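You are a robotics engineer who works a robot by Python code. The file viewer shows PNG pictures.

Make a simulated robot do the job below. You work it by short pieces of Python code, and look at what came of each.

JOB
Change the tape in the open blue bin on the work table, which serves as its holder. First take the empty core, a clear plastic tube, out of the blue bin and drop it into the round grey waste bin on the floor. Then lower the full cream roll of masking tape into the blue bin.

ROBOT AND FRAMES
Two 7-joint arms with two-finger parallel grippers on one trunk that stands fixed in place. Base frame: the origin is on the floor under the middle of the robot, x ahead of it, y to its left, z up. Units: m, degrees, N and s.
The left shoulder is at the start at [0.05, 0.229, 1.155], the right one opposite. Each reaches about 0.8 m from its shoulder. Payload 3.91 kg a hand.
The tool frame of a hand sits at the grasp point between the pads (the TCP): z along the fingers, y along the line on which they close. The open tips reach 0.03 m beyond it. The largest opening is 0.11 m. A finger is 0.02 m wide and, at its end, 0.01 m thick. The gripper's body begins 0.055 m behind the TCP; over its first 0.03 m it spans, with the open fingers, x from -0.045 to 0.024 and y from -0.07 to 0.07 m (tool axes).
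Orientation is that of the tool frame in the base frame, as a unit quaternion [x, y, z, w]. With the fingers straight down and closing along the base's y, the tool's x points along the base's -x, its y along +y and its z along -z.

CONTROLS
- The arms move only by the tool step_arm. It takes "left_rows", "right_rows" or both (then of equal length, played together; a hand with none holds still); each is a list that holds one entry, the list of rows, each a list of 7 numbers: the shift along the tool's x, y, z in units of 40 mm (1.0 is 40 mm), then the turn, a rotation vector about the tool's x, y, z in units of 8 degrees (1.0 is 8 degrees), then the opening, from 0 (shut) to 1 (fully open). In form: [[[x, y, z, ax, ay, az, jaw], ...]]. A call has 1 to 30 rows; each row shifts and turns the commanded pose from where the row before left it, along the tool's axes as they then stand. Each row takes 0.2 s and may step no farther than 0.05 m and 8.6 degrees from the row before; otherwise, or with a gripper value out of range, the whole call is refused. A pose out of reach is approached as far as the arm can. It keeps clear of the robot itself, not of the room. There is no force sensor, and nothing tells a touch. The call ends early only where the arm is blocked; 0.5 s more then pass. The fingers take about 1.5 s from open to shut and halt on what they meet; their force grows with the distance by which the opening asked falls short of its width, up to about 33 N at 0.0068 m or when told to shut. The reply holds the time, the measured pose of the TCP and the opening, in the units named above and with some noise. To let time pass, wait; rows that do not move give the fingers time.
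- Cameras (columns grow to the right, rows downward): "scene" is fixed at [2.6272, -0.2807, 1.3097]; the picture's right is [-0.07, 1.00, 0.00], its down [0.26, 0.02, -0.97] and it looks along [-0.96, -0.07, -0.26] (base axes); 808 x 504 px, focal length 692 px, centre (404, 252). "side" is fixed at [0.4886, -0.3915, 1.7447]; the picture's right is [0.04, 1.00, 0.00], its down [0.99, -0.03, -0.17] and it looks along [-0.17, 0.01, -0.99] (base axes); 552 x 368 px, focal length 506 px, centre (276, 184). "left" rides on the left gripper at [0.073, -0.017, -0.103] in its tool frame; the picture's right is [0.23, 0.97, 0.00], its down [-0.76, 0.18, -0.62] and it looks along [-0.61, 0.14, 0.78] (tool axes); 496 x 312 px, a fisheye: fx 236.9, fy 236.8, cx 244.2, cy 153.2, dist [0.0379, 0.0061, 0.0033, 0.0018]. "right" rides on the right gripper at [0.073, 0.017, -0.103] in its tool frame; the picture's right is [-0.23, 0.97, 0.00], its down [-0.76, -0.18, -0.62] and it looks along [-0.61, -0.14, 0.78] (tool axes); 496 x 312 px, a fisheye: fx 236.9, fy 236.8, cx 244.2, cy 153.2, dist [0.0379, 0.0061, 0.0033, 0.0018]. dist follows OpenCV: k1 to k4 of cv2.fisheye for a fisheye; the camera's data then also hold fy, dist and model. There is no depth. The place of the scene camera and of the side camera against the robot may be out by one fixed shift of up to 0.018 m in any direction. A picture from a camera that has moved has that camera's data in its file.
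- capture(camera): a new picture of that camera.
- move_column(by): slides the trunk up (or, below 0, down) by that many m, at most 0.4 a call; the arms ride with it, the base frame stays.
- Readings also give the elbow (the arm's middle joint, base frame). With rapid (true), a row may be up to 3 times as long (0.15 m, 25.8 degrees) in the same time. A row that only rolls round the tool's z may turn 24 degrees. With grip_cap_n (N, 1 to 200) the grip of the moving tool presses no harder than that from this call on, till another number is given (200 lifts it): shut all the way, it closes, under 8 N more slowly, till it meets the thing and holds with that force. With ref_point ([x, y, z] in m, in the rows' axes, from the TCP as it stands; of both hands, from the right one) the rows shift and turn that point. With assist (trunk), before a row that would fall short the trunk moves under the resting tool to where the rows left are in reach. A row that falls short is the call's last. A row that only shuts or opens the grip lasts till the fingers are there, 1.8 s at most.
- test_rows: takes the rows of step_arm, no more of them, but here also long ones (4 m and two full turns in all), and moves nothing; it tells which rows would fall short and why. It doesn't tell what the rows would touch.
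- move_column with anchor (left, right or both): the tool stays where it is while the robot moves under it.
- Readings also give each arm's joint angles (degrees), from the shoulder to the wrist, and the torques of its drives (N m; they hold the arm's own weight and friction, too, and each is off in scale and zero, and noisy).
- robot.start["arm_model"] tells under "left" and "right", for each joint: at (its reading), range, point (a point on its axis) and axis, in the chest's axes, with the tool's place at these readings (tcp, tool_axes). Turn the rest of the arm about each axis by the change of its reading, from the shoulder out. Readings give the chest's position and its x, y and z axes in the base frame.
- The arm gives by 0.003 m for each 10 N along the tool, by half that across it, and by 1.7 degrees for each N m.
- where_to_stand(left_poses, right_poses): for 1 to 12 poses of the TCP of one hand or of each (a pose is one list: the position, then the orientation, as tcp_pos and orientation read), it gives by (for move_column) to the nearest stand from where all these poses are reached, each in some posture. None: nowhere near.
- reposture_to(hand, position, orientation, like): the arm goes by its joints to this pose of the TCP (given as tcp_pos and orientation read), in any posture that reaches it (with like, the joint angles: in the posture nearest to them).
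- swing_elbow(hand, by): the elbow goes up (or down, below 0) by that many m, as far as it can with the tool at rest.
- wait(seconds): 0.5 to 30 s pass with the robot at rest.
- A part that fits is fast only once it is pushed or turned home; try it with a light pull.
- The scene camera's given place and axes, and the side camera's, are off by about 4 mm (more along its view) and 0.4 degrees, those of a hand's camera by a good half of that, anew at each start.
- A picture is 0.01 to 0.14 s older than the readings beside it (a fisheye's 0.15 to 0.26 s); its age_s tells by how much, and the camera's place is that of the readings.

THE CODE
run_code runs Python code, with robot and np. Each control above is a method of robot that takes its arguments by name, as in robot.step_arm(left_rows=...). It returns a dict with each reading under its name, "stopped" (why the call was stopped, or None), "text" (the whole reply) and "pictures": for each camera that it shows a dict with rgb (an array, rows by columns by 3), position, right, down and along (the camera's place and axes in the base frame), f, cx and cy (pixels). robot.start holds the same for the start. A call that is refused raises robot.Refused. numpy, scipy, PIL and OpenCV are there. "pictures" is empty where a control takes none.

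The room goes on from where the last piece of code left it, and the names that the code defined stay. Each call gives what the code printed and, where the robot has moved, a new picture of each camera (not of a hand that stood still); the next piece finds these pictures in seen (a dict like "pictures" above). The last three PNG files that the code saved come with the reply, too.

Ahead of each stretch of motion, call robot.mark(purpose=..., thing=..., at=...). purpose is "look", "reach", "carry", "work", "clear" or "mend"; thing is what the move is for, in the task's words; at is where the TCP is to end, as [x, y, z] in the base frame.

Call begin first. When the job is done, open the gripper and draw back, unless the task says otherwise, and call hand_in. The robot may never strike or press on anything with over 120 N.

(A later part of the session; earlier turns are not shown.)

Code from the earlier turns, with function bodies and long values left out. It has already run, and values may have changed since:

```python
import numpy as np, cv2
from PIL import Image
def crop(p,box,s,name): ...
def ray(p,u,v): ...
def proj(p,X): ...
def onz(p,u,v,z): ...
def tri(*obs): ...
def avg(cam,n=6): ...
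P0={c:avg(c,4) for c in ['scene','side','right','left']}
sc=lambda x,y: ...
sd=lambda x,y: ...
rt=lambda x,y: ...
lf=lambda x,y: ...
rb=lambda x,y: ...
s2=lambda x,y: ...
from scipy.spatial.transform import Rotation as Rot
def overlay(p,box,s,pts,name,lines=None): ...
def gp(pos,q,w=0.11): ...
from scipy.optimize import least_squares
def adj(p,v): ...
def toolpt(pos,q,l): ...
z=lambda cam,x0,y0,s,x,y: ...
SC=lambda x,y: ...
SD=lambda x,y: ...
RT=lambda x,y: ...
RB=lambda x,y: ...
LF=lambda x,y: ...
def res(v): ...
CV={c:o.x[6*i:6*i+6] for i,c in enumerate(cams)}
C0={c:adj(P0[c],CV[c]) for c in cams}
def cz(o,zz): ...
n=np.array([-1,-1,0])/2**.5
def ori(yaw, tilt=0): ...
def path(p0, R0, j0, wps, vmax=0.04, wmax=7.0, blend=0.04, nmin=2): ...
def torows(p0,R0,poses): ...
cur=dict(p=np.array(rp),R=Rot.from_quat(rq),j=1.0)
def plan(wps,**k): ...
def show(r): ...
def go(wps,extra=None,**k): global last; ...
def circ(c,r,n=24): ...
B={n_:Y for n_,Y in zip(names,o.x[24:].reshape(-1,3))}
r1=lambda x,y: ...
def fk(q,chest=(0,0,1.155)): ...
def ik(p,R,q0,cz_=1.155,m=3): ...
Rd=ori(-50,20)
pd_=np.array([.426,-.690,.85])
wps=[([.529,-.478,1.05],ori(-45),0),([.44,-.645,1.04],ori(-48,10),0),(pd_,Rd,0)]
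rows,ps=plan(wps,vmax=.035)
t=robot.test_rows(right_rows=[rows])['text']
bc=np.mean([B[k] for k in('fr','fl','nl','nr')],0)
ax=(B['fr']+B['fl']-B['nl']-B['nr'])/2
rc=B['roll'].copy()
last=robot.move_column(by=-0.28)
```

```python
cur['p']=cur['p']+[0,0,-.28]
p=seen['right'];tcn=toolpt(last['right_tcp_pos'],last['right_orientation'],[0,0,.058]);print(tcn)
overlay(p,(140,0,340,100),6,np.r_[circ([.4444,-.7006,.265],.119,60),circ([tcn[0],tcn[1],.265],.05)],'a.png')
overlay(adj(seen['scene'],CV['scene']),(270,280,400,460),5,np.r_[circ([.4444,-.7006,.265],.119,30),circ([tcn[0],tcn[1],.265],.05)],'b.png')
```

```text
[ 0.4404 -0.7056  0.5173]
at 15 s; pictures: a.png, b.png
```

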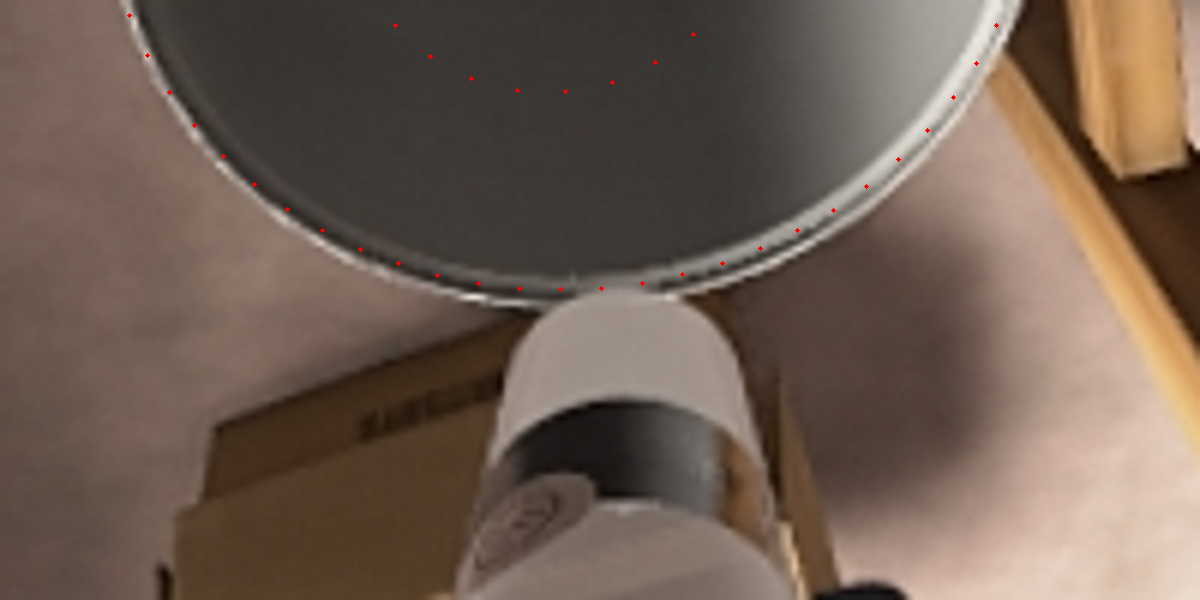

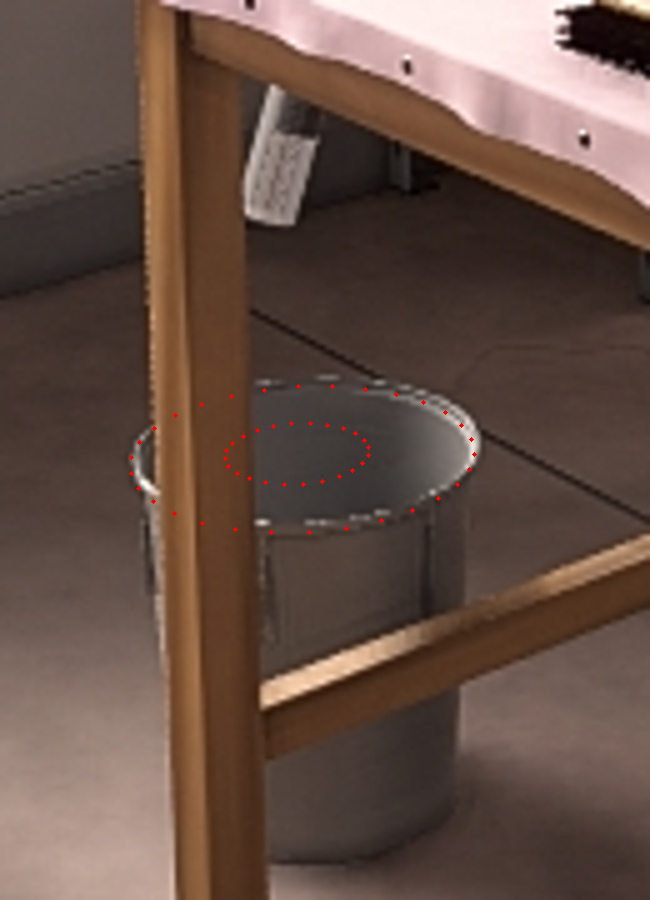

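```python
robot.mark(purpose="clear",thing="empty core, let go over the waste bin",at=[float(x) for x in cur['p']])
last=robot.step_arm(right_rows=[[[0,0,0,0,0,0,0.56],[0,0,0,0,0,0,0.56]]]);show(last);cur['j']=.56
```

```text
None 15.9 [0.4263, -0.6909, 0.5699] [0.417, 0.892, -0.075, 0.157] 0.0617 [-62.4, 114.1, 10.4, 61.2, -59.7, 34.8, -148.2] [0.1764, -0.5092, 0.9185] [-0.0003, -0.001, 0.8773] [6.5, 4.84, 2.33, -3.81, -0.08, -0.34, -0.04]
at 16 s; pictures: scene, right, side
```

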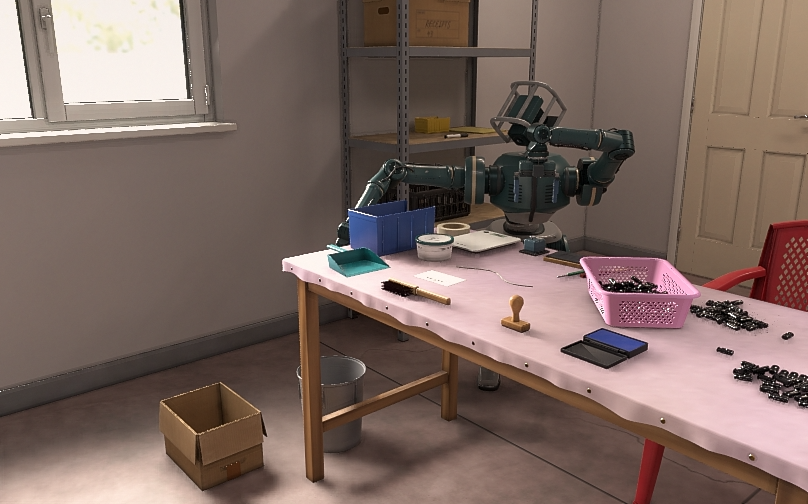

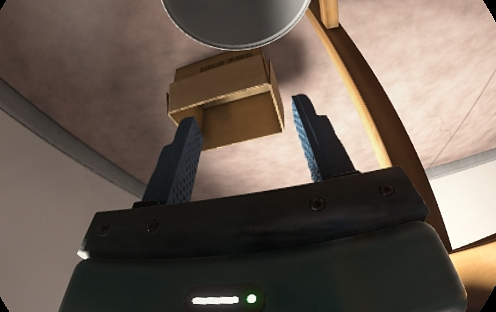

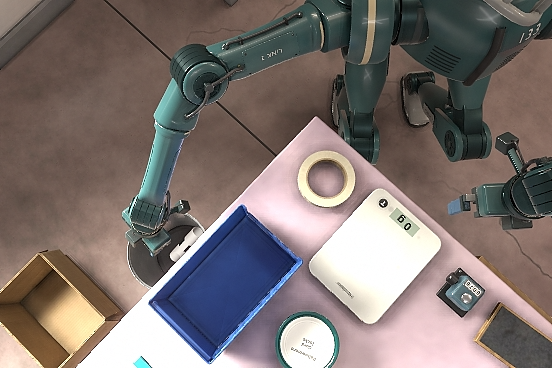

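```python
Rp=ori(-100);yv=Rp.apply([0,1,0]);pk=rc-.0475*yv;print(pk)
wps=[([.37,-.635,.78],ori(-55,12),.52),([.29,-.48,.875],ori(-75,3),.48),([pk[0],pk[1]-.02,.86],ori(-98),.46),([pk[0],pk[1],.825],Rp,.46)]
rows,ps=plan(wps,vmax=.04);t=robot.test_rows(right_rows=[rows])['text'];print(len(rows),t)
print(np.array([np.r_[p[0],p[0]@n] for p in ps]))
if 'every row' in t:
    robot.mark(purpose="reach",thing="full cream roll of masking tape",at=[float(pk[0]),float(pk[1]),.776])
    go(wps,vmax=.04)
```

```text
[ 0.2879 -0.2774  0.7654]
18 every row is in reach
[[ 0.4228 -0.6869  0.5819  0.1867]
 [ 0.4151 -0.6793  0.6108  0.1868]
 [ 0.4051 -0.6695  0.6482  0.1869]
 [ 0.3952 -0.6597  0.6857  0.1871]
 [ 0.3852 -0.6499  0.7231  0.1872]
 [ 0.3747 -0.6384  0.759   0.1865]
 [ 0.3617 -0.6181  0.7875  0.1813]
 [ 0.3462 -0.5889  0.8082  0.1716]
 [ 0.3301 -0.5577  0.8274  0.1609]
 [ 0.314  -0.5266  0.8465  0.1503]
 [ 0.2993 -0.4947  0.8636  0.1381]
 [ 0.2911 -0.4591  0.8715  0.1189]
 [ 0.2893 -0.42    0.8701  0.0924]
 [ 0.2889 -0.3802  0.8668  0.0646]
 [ 0.2884 -0.3404  0.8635  0.0368]
 [ 0.2881 -0.3055  0.8527  0.0123]
 [ 0.2879 -0.2837  0.836  -0.003 ]
 [ 0.2879 -0.2774  0.825  -0.0075]]
None 20.4 [0.2875, -0.2763, 0.8263] [0.765, 0.644, 0.001, 0.0] 0.0517 [3.4, 131.6, 14.3, 132.9, -47.4, 73.9, -39.3] [0.0566, -0.4597, 1.0831] [-0.0006, 0.0001, 0.8749] [3.53, 3.85, 2.26, -3.71, 0.01, 0.07, -0.06]
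err [-0.0004  0.0011  0.0013] [-0.0737  0.0878 -0.1834]
at 20 s; pictures: scene, right, side
```

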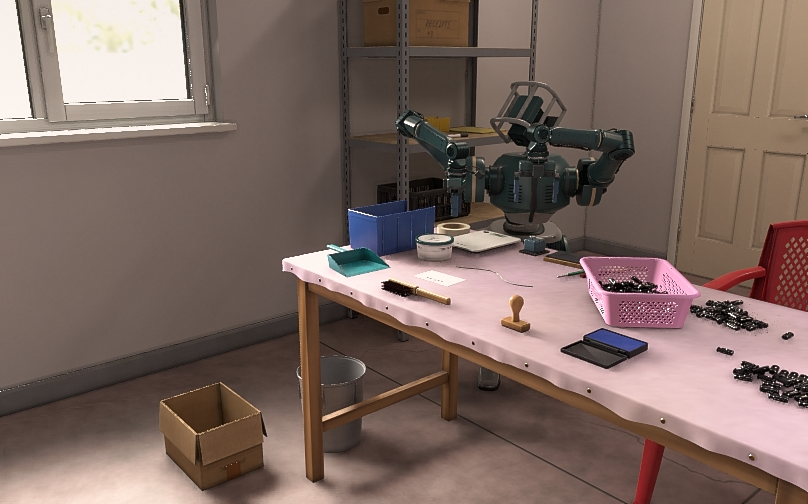

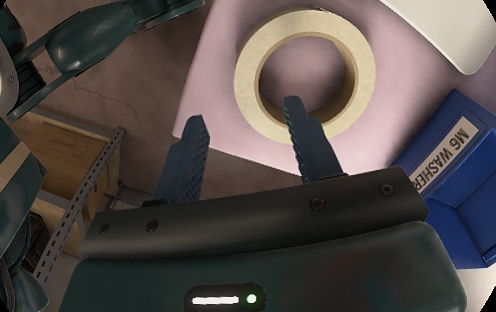

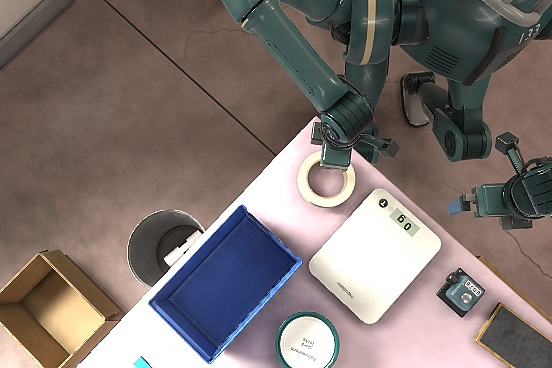

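```python
P2={c:avg(c,3) for c in ['scene','side','right']}
overlay(P2['right'],(220,0,390,155),6,np.r_[circ(rc,.056,36),circ(rc,.0385,36),circ(rc-[0,0,.024],.0385,36)],'a.png')
crop(P2['right'],(220,0,390,155),6,'b.png')
```

```text
at 20 s; pictures: a.png, b.png
```

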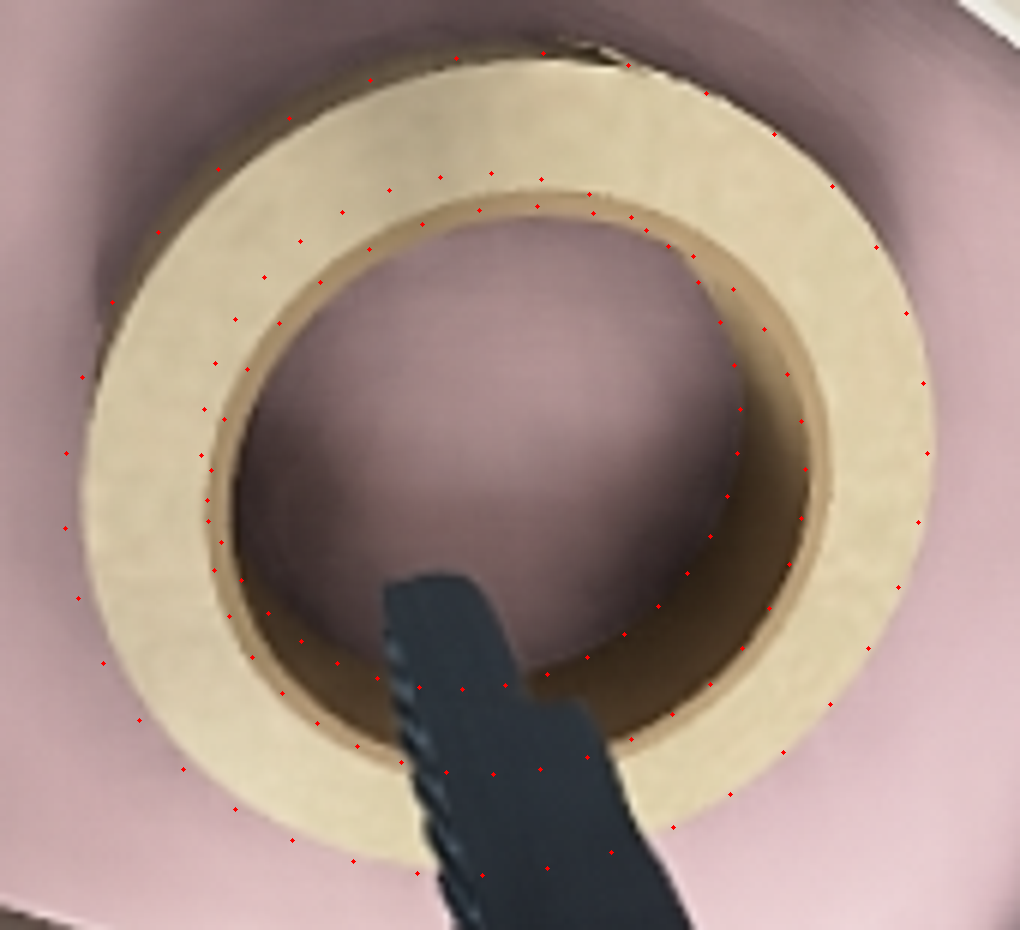

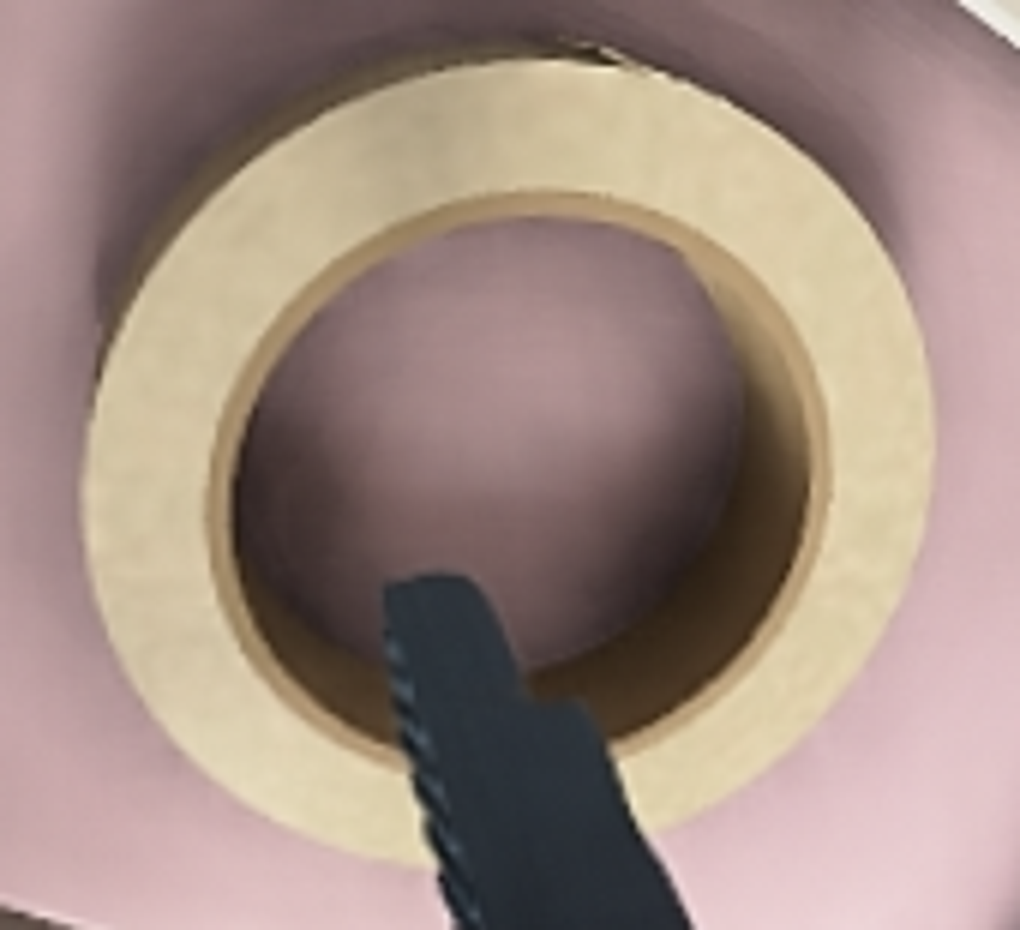

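```python
A=lambda p,x0,y0,s,L:[(p,x0+x/s-.5,y0+y/s-.5) for x,y in L]
outer=A(P2['right'],220,0,6,[(82,500),(100,370),(220,195),(400,82),(540,58),(775,130),(885,250),(936,420),(900,610),(780,765),(670,830),(400,865),(250,805),(130,680)])+A(C0['side'],285,135,11,[(778,485),(465,172),(690,270),(690,705),(460,793),(240,265)])+A(C0['right'],268,15,12,[(783,440),(460,770),(690,215),(690,680),(240,680)])
inner=A(P2['right'],220,0,6,[(233,520),(260,385),(400,250),(540,215),(808,470),(760,630),(615,738),(390,745),(280,660)])
ibot=A(P2['right'],220,0,6,[(700,280),(742,400),(725,500),(650,605),(540,665)])+A(C0['right'],268,15,12,[(640,410),(600,540),(520,605)])
def rr(v):
    r=[]
    for L,zz,R_ in((outer,v[2],v[3]),(inner,v[2],v[4]),(ibot,v[5],v[4])):
        for p,u,w in L:
            X=onz(p,u,w,zz);r.append((np.hypot(X[0]-v[0],X[1]-v[1])-R_)/np.linalg.norm(X-p['position'])*p['f'])
    return r
f=least_squares(rr,[.335,-.286,.765,.056,.038,.741]);print(f.x,np.round(f.fun,1))
```

```text
[ 0.3361 -0.2844  0.769   0.0544  0.0365  0.744 ] [ 0.   0.3 -1.2 -0.7 -0.4 -0.4 -0.5 -0.3  0.3  0.5 -0.2 -0.1 -0.2  0.1
  0.7  0.8  0.8  1.   0.9  0.5  0.2  1.   0.5  1.4  0.5 -0.   0.6  0.
 -0.  -0.5  0.1 -1.   0.1  0.1  0.3  0.3  0.  -0.3 -0.2  0.   0.4  0.5]
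at 20 s; pictures: none, as the robot has not moved
```

```python
rc=np.array([.336,-.2846,.767]);pk=rc-.046*yv-np.array([-.0003,.001,0]);print(pk)
go([([pk[0],pk[1],.777],Rp,.44)],vmax=.02)
last=robot.step_arm(right_rows=[[[0,0,0,0,0,0,0.0]]],grip_cap_n=28);show(last);cur['j']=0.0
```

```text
[ 0.291  -0.2776  0.767 ]
None 21.6 [0.29, -0.2782, 0.7766] [0.765, 0.644, 0.001, -0.002] 0.0494 [-2.8, 131.2, 11.2, 136.8, -54.9, 65.6, -35.9] [0.0809, -0.4585, 1.0797] [-0.0006, 0.0001, 0.8749] [3.68, 3.86, 2.41, -3.32, -0.05, -0.06, -0.07]
err [-0.001  -0.0006 -0.0004] [ 0.1019  0.2351 -0.1834]
None 22.9 [0.29, -0.2782, 0.7766] [0.766, 0.643, 0.001, -0.002] 0.0155 [-2.7, 131.1, 11.2, 136.8, -54.9, 65.6, -35.9] [0.0789, -0.4598, 1.0827] [-0.0006, 0.0001, 0.8749] [3.72, 4.2, 2.5, -3.4, -0.03, 0.01, -0.01]
at 23 s; pictures: scene, right, side
```

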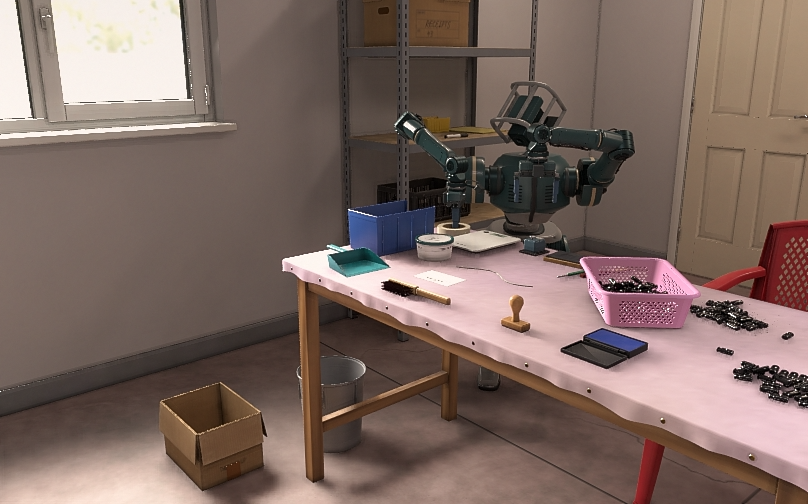

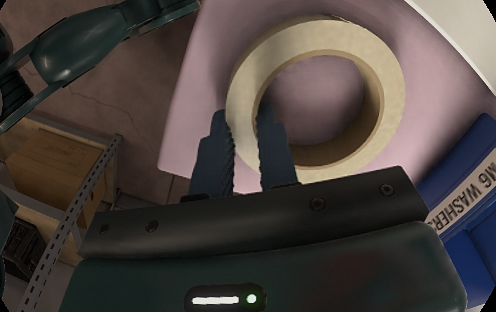

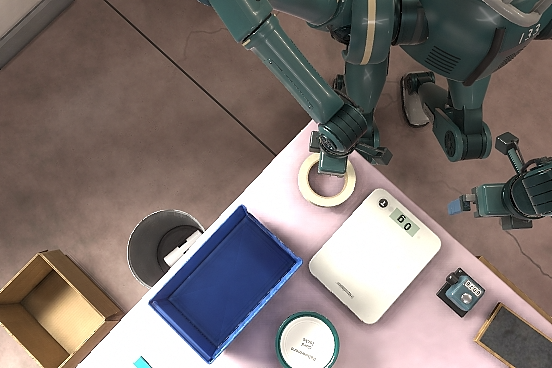

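```python
Pg=avg('right',3);zpick=last['right_tcp_pos'][2];Tg=(np.array(last['right_tcp_pos']),Rot.from_quat(last['right_orientation']))
Rb=ori(-135);yb=Rb.apply([0,1,0]);bc2=np.array([.527,-.4765,0]);pl=bc2-.044*yb
wps=[([pk[0],pk[1],.85],Rp,0),([.335,-.312,.928],ori(-112),0),([pl[0],pl[1],.922],Rb,0)]
rows,ps=plan(wps,vmax=.03,blend=.03);t=robot.test_rows(right_rows=[rows])['text'];print(len(rows),t)
print(np.array([p[0] for p in ps]))
if 'every row' in t:
    robot.mark(purpose="carry",thing="full roll of masking tape into the blue bin",at=[float(pl[0]),float(pl[1]),.781])
    go(wps,vmax=.03,blend=.03)
```

```text
15 every row is in reach
[[ 0.291  -0.2776  0.7861]
 [ 0.291  -0.2776  0.8083]
 [ 0.2924 -0.2787  0.8364]
 [ 0.2993 -0.2841  0.8623]
 [ 0.3113 -0.2935  0.886 ]
 [ 0.3247 -0.304   0.9087]
 [ 0.3412 -0.3173  0.923 ]
 [ 0.3615 -0.334   0.927 ]
 [ 0.3835 -0.3522  0.9262]
 [ 0.4056 -0.3705  0.9254]
 [ 0.4277 -0.3888  0.9245]
 [ 0.4497 -0.4071  0.9237]
 [ 0.4718 -0.4254  0.9229]
 [ 0.4889 -0.4396  0.9223]
 [ 0.4959 -0.4454  0.922 ]]
None 26.3 [0.4961, -0.4444, 0.9206] [0.923, 0.384, -0.001, -0.003] 0.0154 [-33.4, 140.7, 25.3, 59.2, -45.5, 95.7, -47.4] [0.2006, -0.4193, 1.0655] [-0.0002, 0.0016, 0.8738] [9.06, 5.26, 2.57, -3.8, -0.06, -0.12, -0.01]
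err [ 0.0002  0.001  -0.0014] [ 0.3616  0.0257 -0.178 ]
at 26 s; pictures: scene, right, side
```

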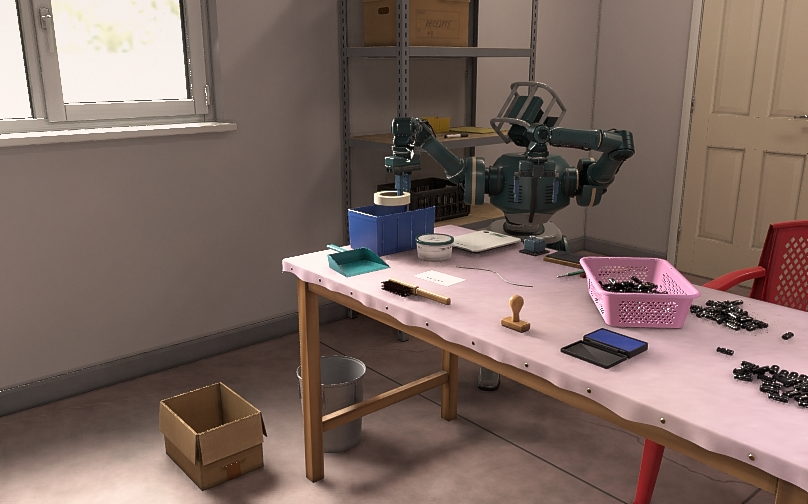

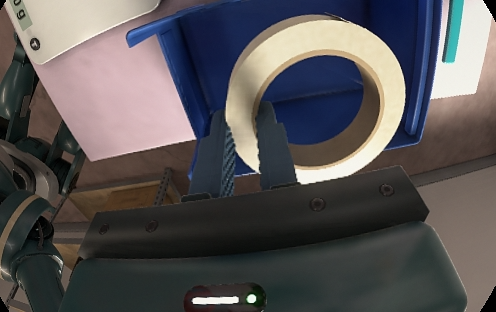

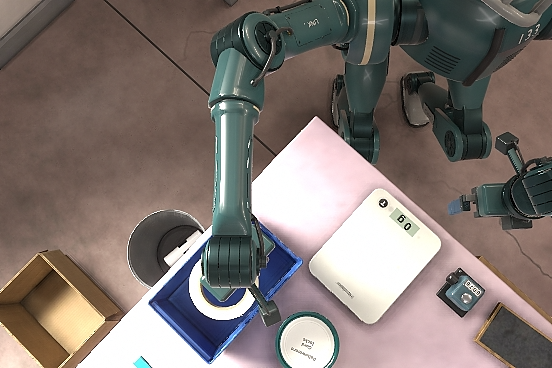

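```python
P3={c:avg(c,3) for c in ['scene','side','right']}
Rn=Rot.from_quat(last['right_orientation']);pn=np.array(last['right_tcp_pos'])
loc=Tg[1].inv().apply(rc-Tg[0]);print(loc);rn=pn+Rn.apply(loc);print(rn)
def seg(a,b,k=14):return np.linspace(a,b,k)
rim=np.r_[seg(B['fr'],B['fl']),seg(B['fl'],B['nl']),seg(B['nr'],B['fr'])]
overlay(P3['right'],(110,0,450,200),4,np.r_[rim,circ(rn,.055,36),circ(rn,.037,36)],'a.png')
overlay(adj(P3['side'],CV['side']),(140,195,320,368),6,np.r_[rim,circ(rn,.055,36)],'b.png')
overlay(adj(P3['scene'],CV['scene']),(340,140,450,260),8,np.r_[rim,circ(rn,.055,20)],'c.png')
```

```text
[0.0016 0.0464 0.0095]
[ 0.5301 -0.4759  0.9108]
at 26 s; pictures: a.png, b.png, c.png
```

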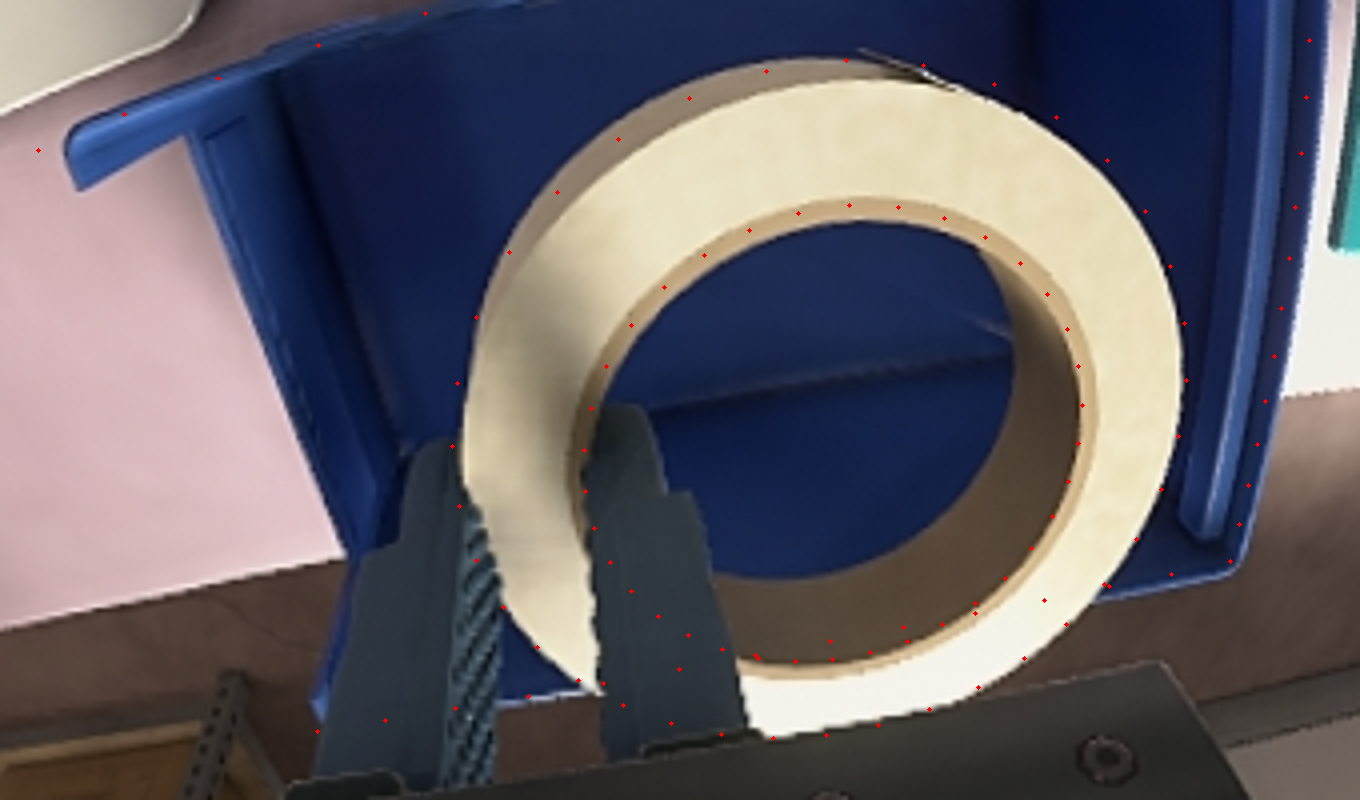

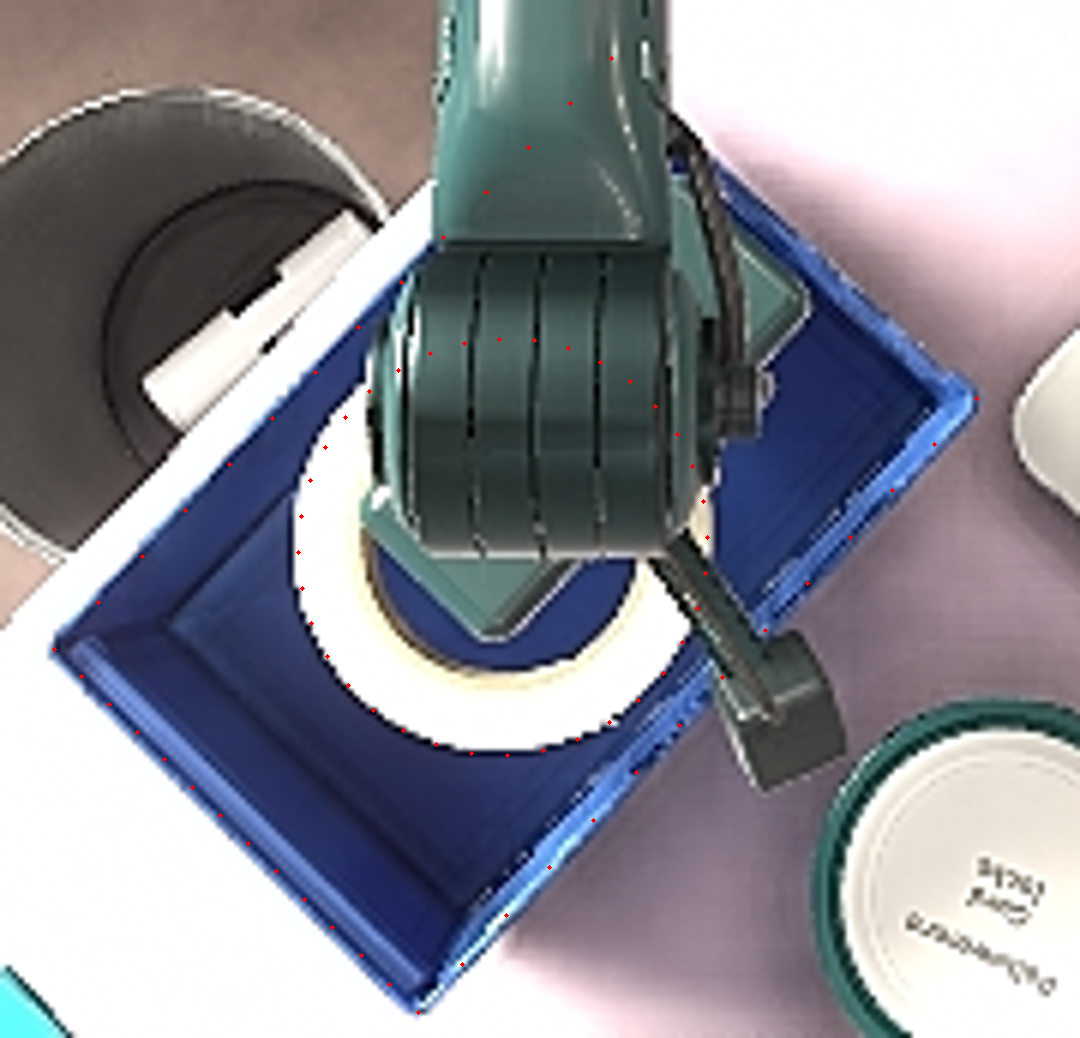

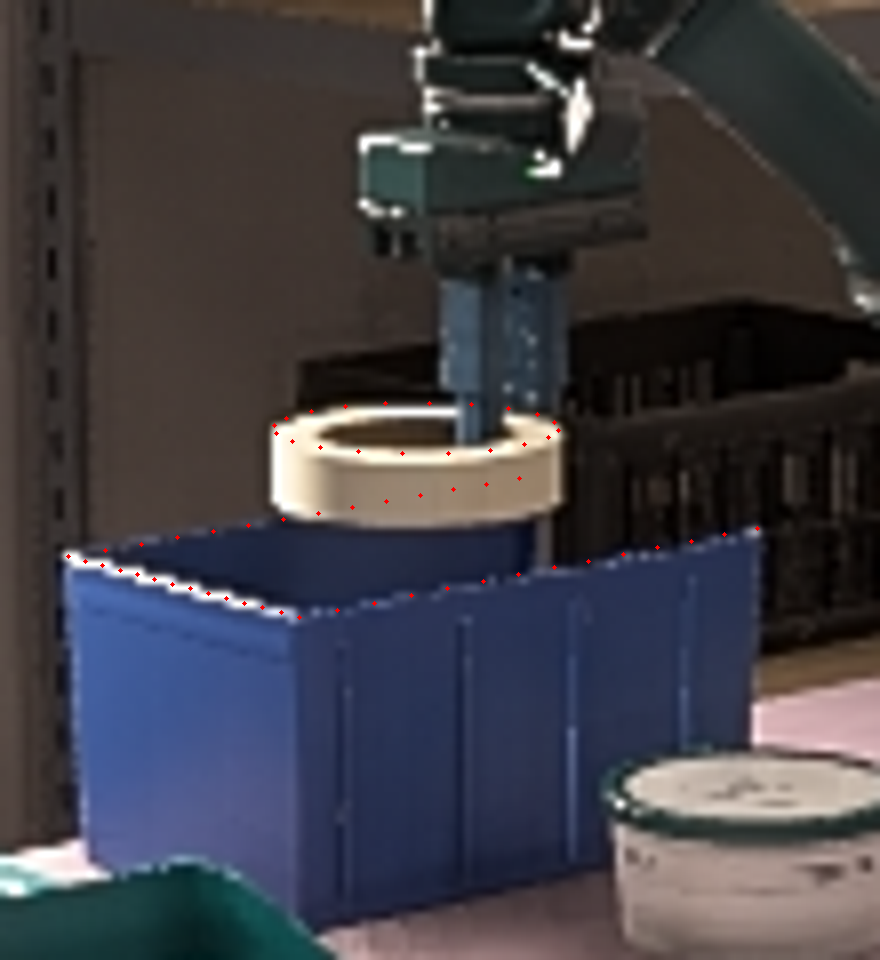

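```python
p2=np.array([pl[0]-.0018,pl[1]-.0022])
go([([p2[0],p2[1],.895],Rb,0),([p2[0],p2[1],.7812],Rb,0)],vmax=.02,blend=.01)
P4={c:avg(c,2) for c in ['scene','side','right']}
crop(P4['scene'],(340,160,450,260),8,'a.png')
crop(P4['side'],(140,195,320,368),6,'b.png')
crop(P4['right'],(110,0,450,200),4,'c.png')
```

```text
None 28.5 [0.4947, -0.4481, 0.7825] [0.924, 0.383, 0.0, -0.002] 0.0154 [-38.5, 133.1, 20.6, 76.0, -50.7, 76.1, -41.7] [0.1995, -0.4497, 1.0333] [-0.0004, 0.0016, 0.8738] [8.19, 5.44, 3.32, -4.39, 0.02, -0.01, -0.06]
err [ 0.0006 -0.0005  0.0013] [ 0.2117  0.0877 -0.0282]
at 28 s; pictures: scene, right, side, a.png, b.png, c.png
```

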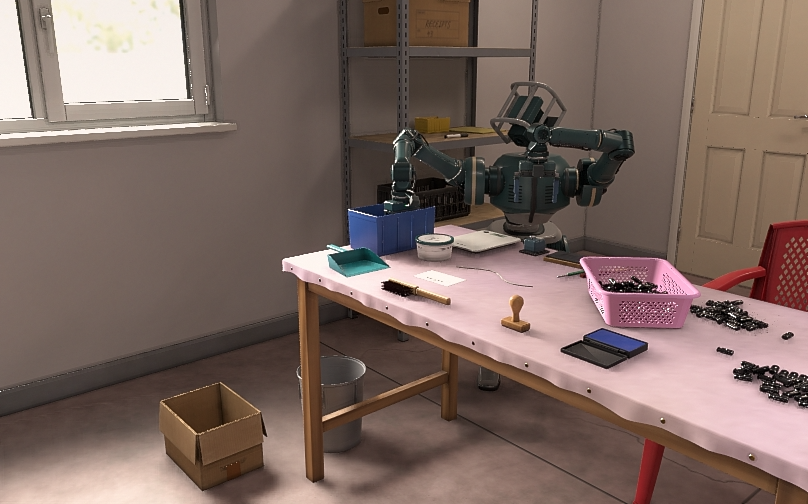

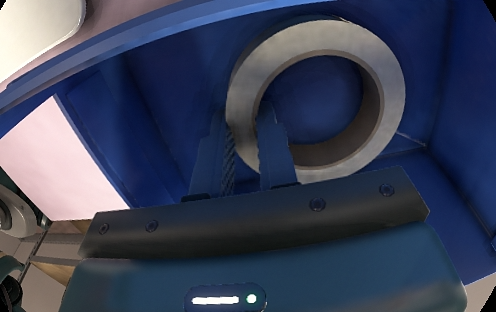

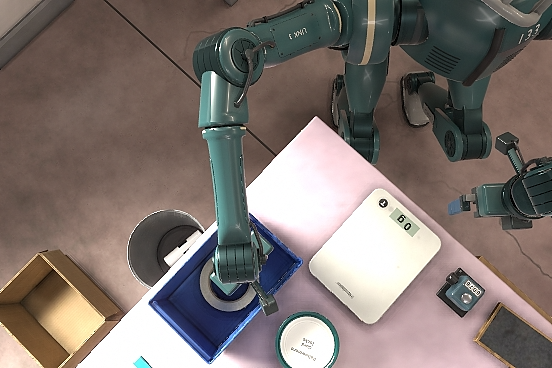

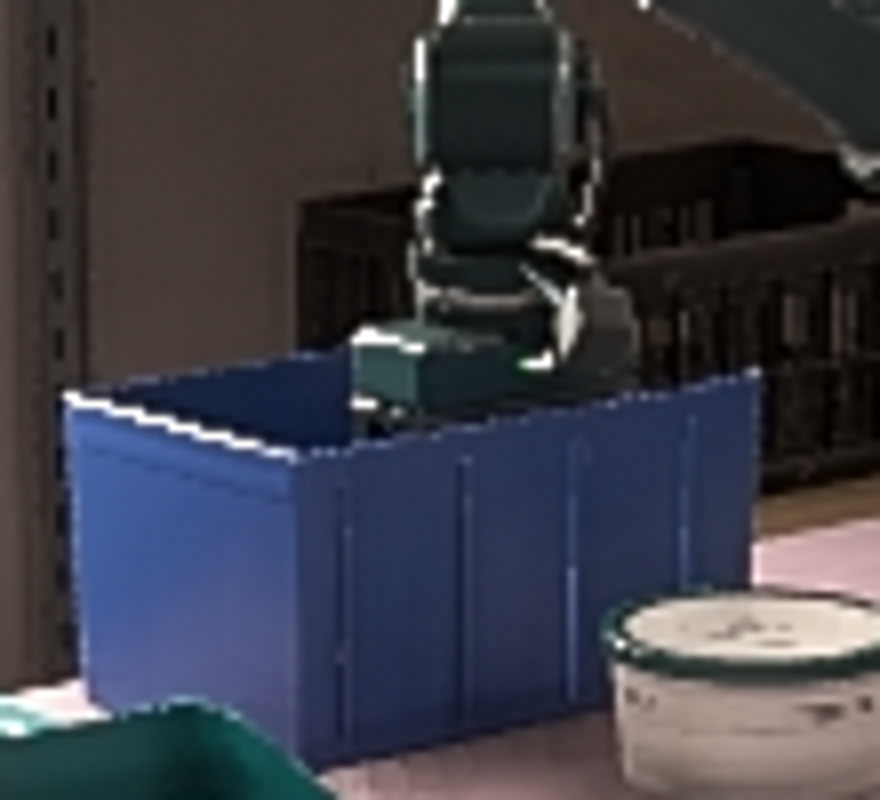

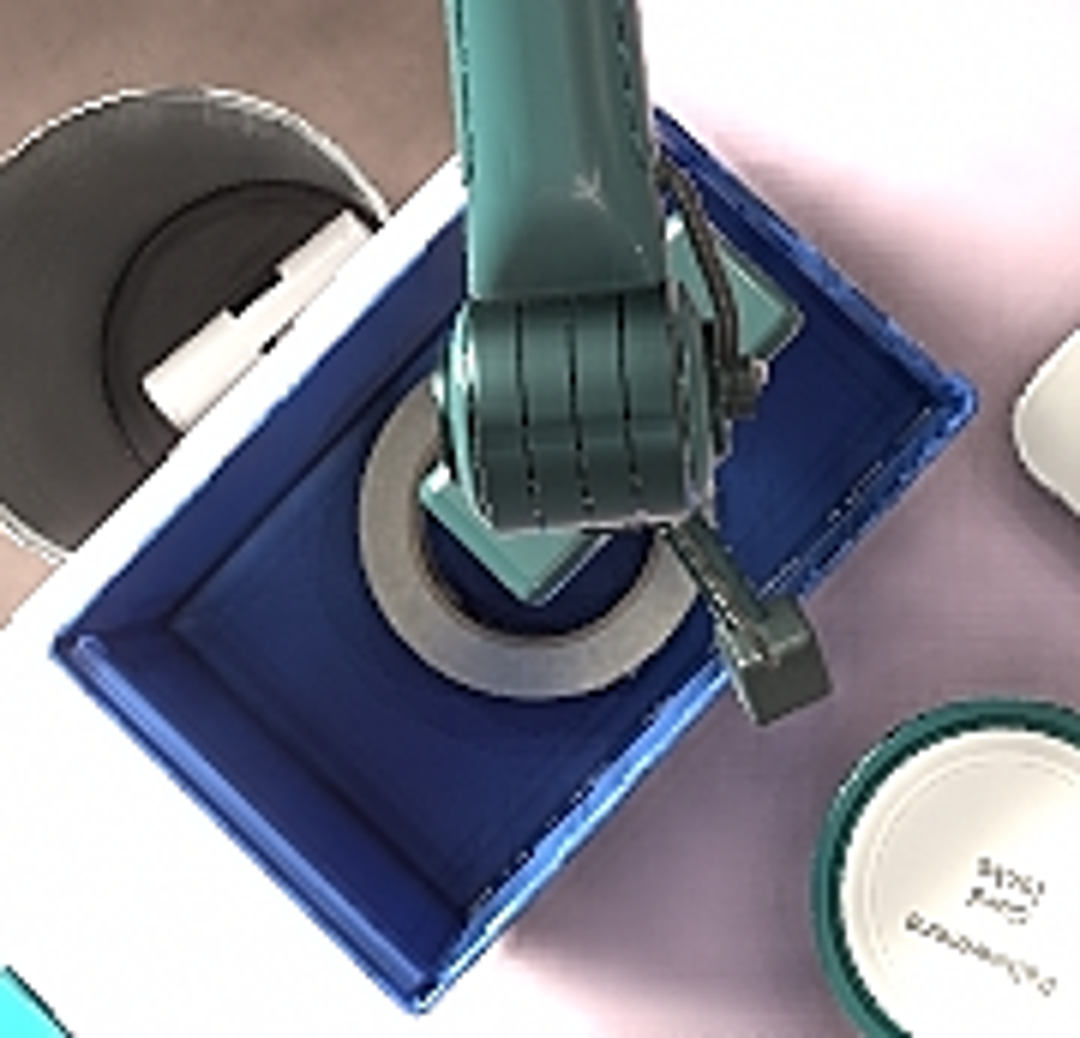

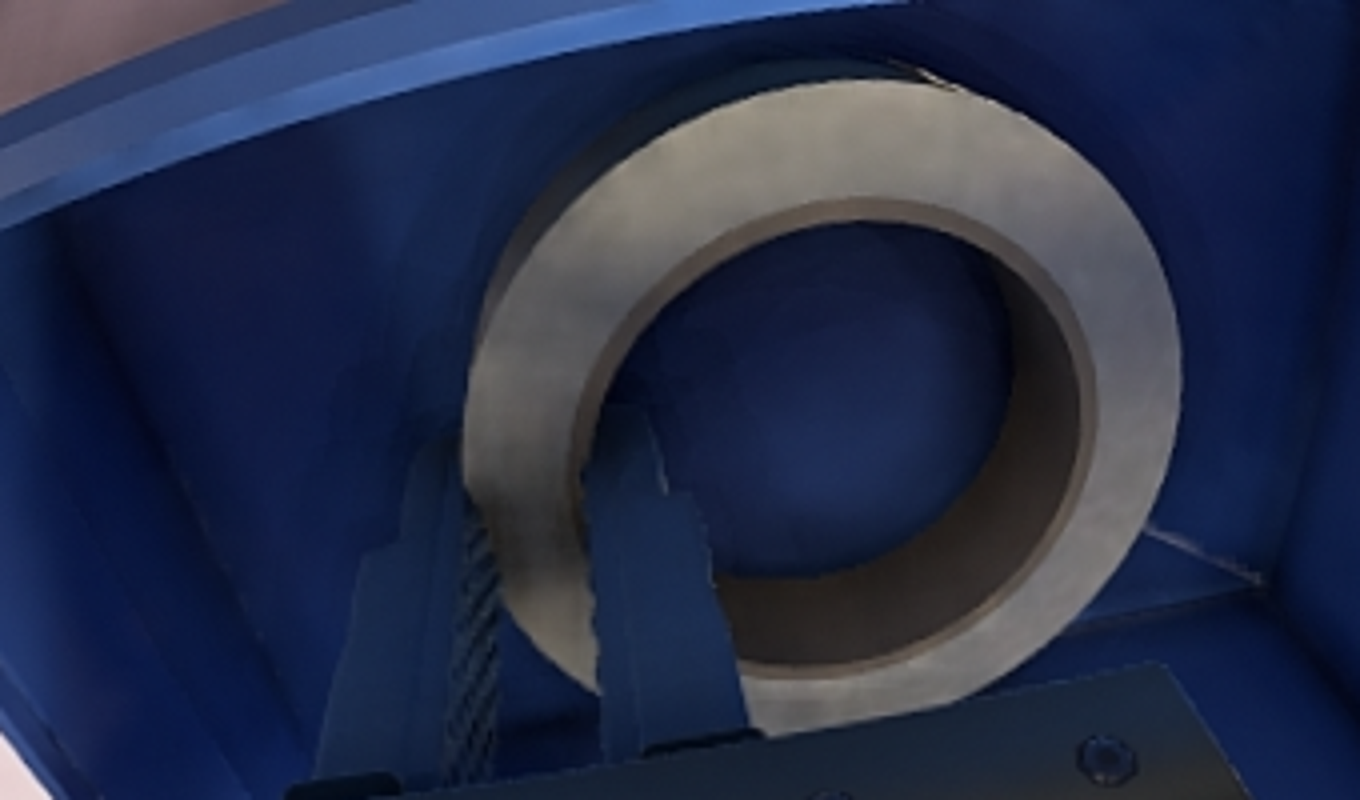

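```python
go([([p2[0],p2[1],.7785],Rb,0)],vmax=.02)
robot.mark(purpose="clear",thing="full roll of masking tape in the blue bin",at=[.39,-.40,.99])
last=robot.step_arm(right_rows=[[[0,0,0,0,0,0,0.42]]]);show(last);cur['j']=.42
if last['right_gripper_width']>.04:
    wps=[([p2[0],p2[1],.93],Rb,.42),([.39,-.40,.99],ori(-125),1.0)]
    rows,ps=plan(wps,vmax=.03,blend=.025);t=robot.test_rows(right_rows=[rows])['text'];print(len(rows),t)
    if 'every row' in t: go(wps,vmax=.03,blend=.025)
```

```text
None 28.9 [0.495, -0.4486, 0.7822] [0.924, 0.383, 0.002, 0.0] 0.0154 [-38.6, 133.1, 20.6, 75.9, -50.8, 75.9, -41.8] [0.1995, -0.4497, 1.0333] [-0.0005, 0.0017, 0.8739] [6.72, 4.63, 2.57, -3.6, -0.04, -0.16, -0.06]
err [ 0.0009 -0.001   0.0037] [-0.0877  0.2117 -0.0282]
None 29.7 [0.4949, -0.4502, 0.7785] [0.924, 0.383, 0.002, 0.0] 0.0465 [-38.8, 133.0, 20.6, 76.1, -50.9, 75.5, -41.7] [0.1991, -0.4507, 1.0299] [-0.0004, 0.0016, 0.8738] [8.57, 4.71, 3.03, -3.74, 0.0, 0.04, -0.04]
11 every row is in reach
None 32.3 [0.3896, -0.4004, 0.9913] [0.888, 0.46, 0.001, 0.004] 0.1097 [-9.2, 135.0, 24.7, 81.8, -46.5, 103.9, -43.5] [0.1047, -0.4398, 1.0933] [-0.0004, 0.0016, 0.8742] [5.17, 5.23, 2.79, -4.43, 0.07, 0.11, -0.02]
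err [-0.0004 -0.0004  0.0013] [-0.4595 -0.11    0.2301]
at 32 s; pictures: scene, right, side
```

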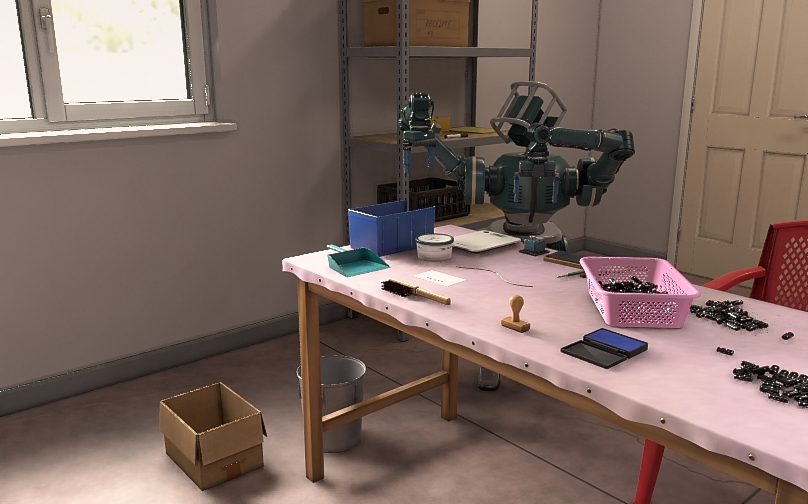

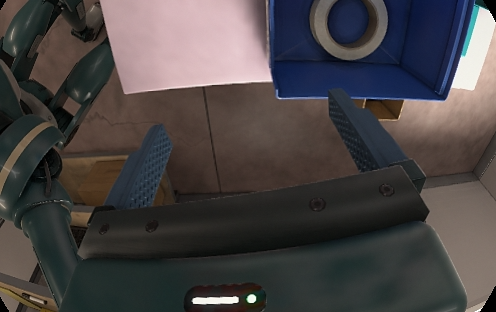

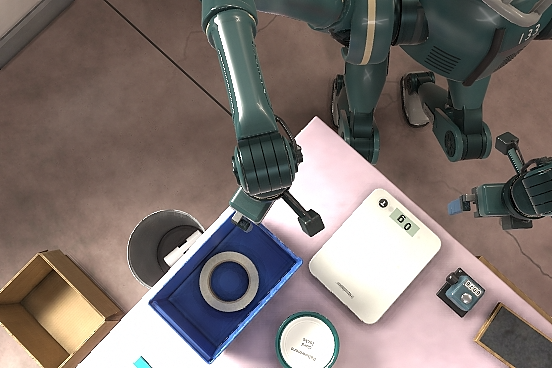

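```python
Pe={c:avg(c,2) for c in ['scene','side']}
for c,nm in(('side','a.png'),('scene','b.png')):
    im=((Pe[c]['rgb'].astype(int)+P0[c]['rgb'])//2).astype(np.uint8)
    Image.fromarray(im).resize((im.shape[1]*2,im.shape[0]*2),Image.BICUBIC).save(nm)
```

```text
at 32 s; pictures: a.png, b.png
```

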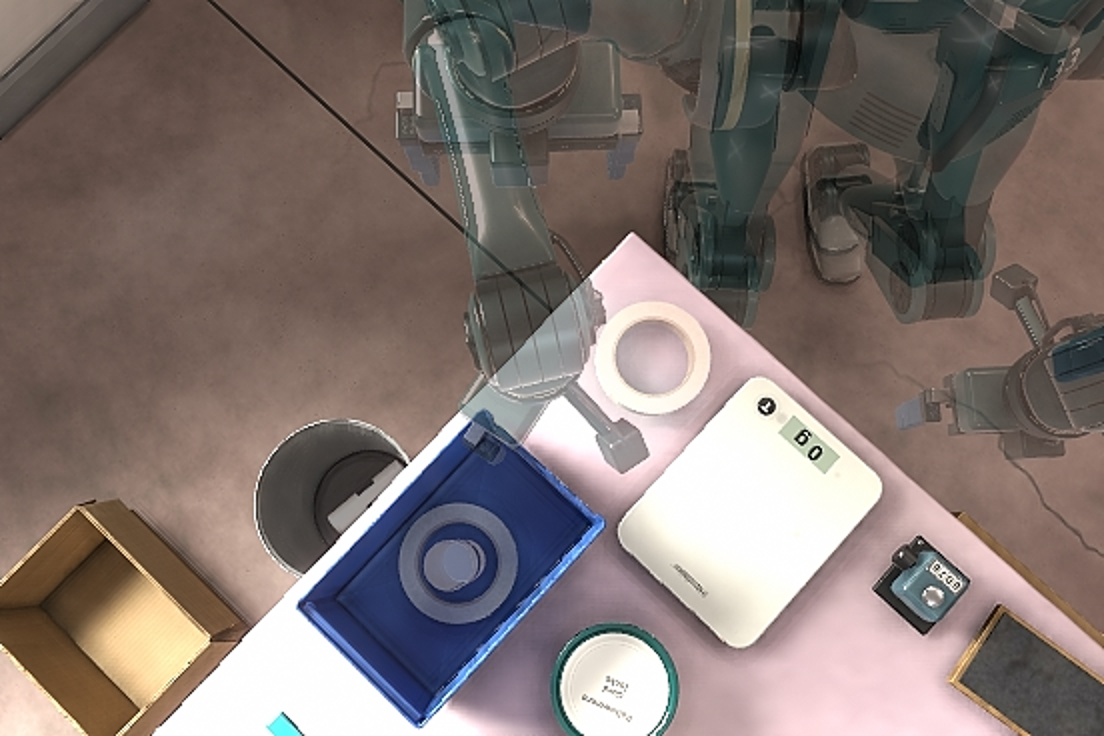

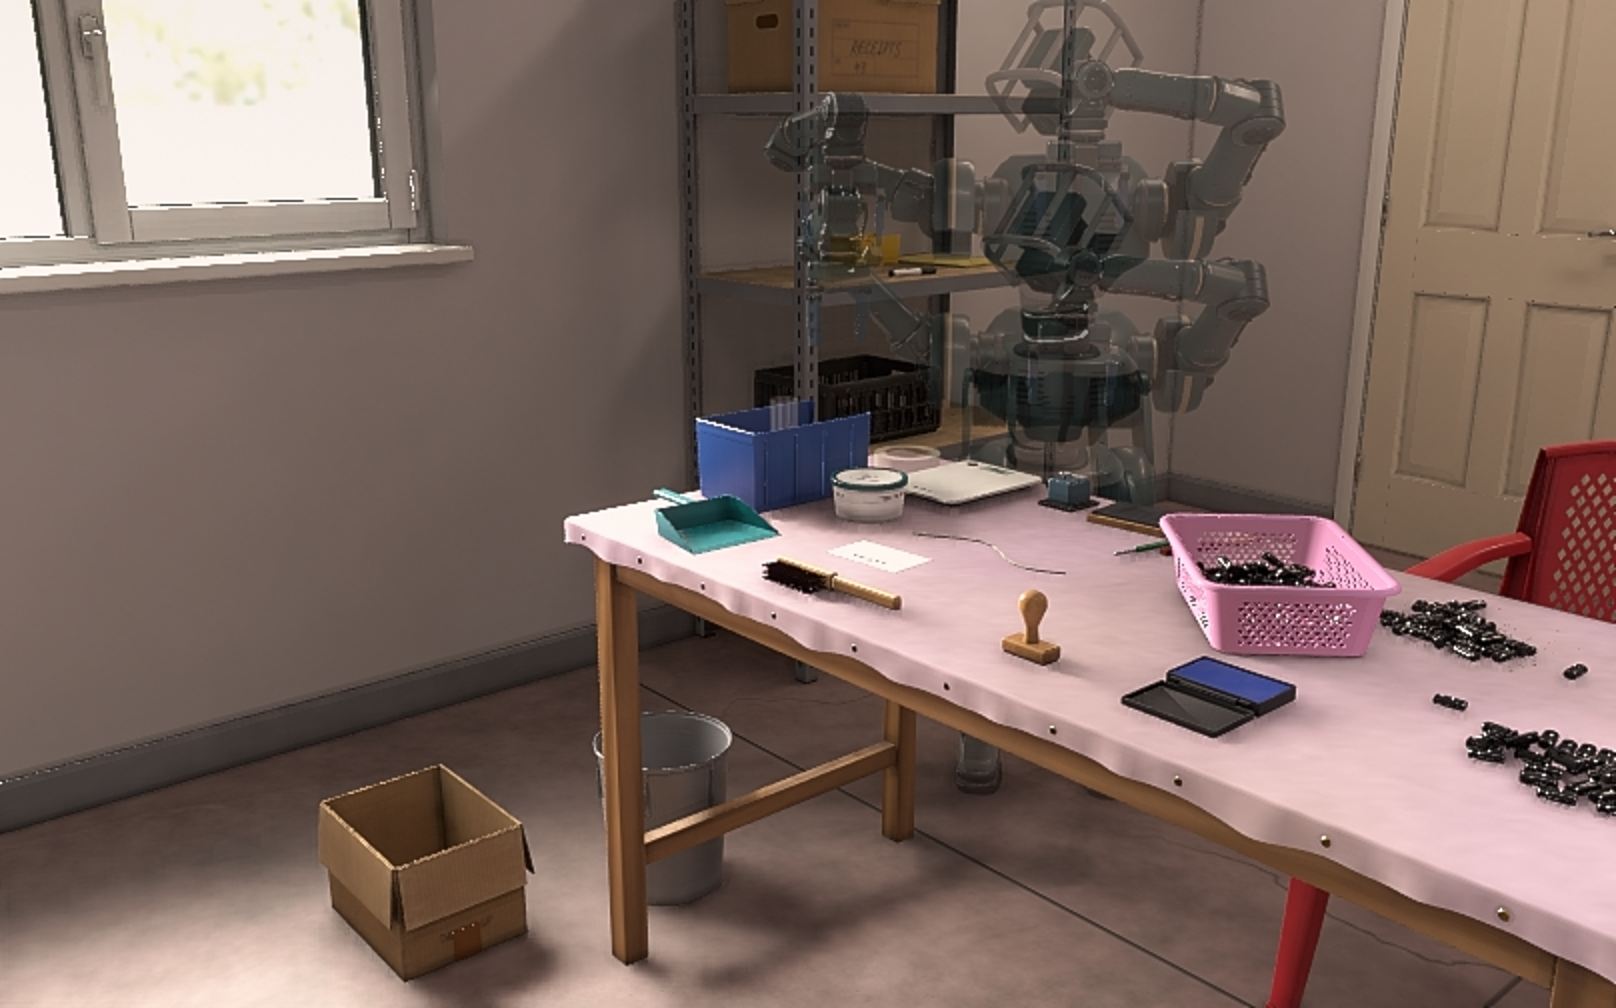

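Request:
hand_in()

```text
Handed in.
```

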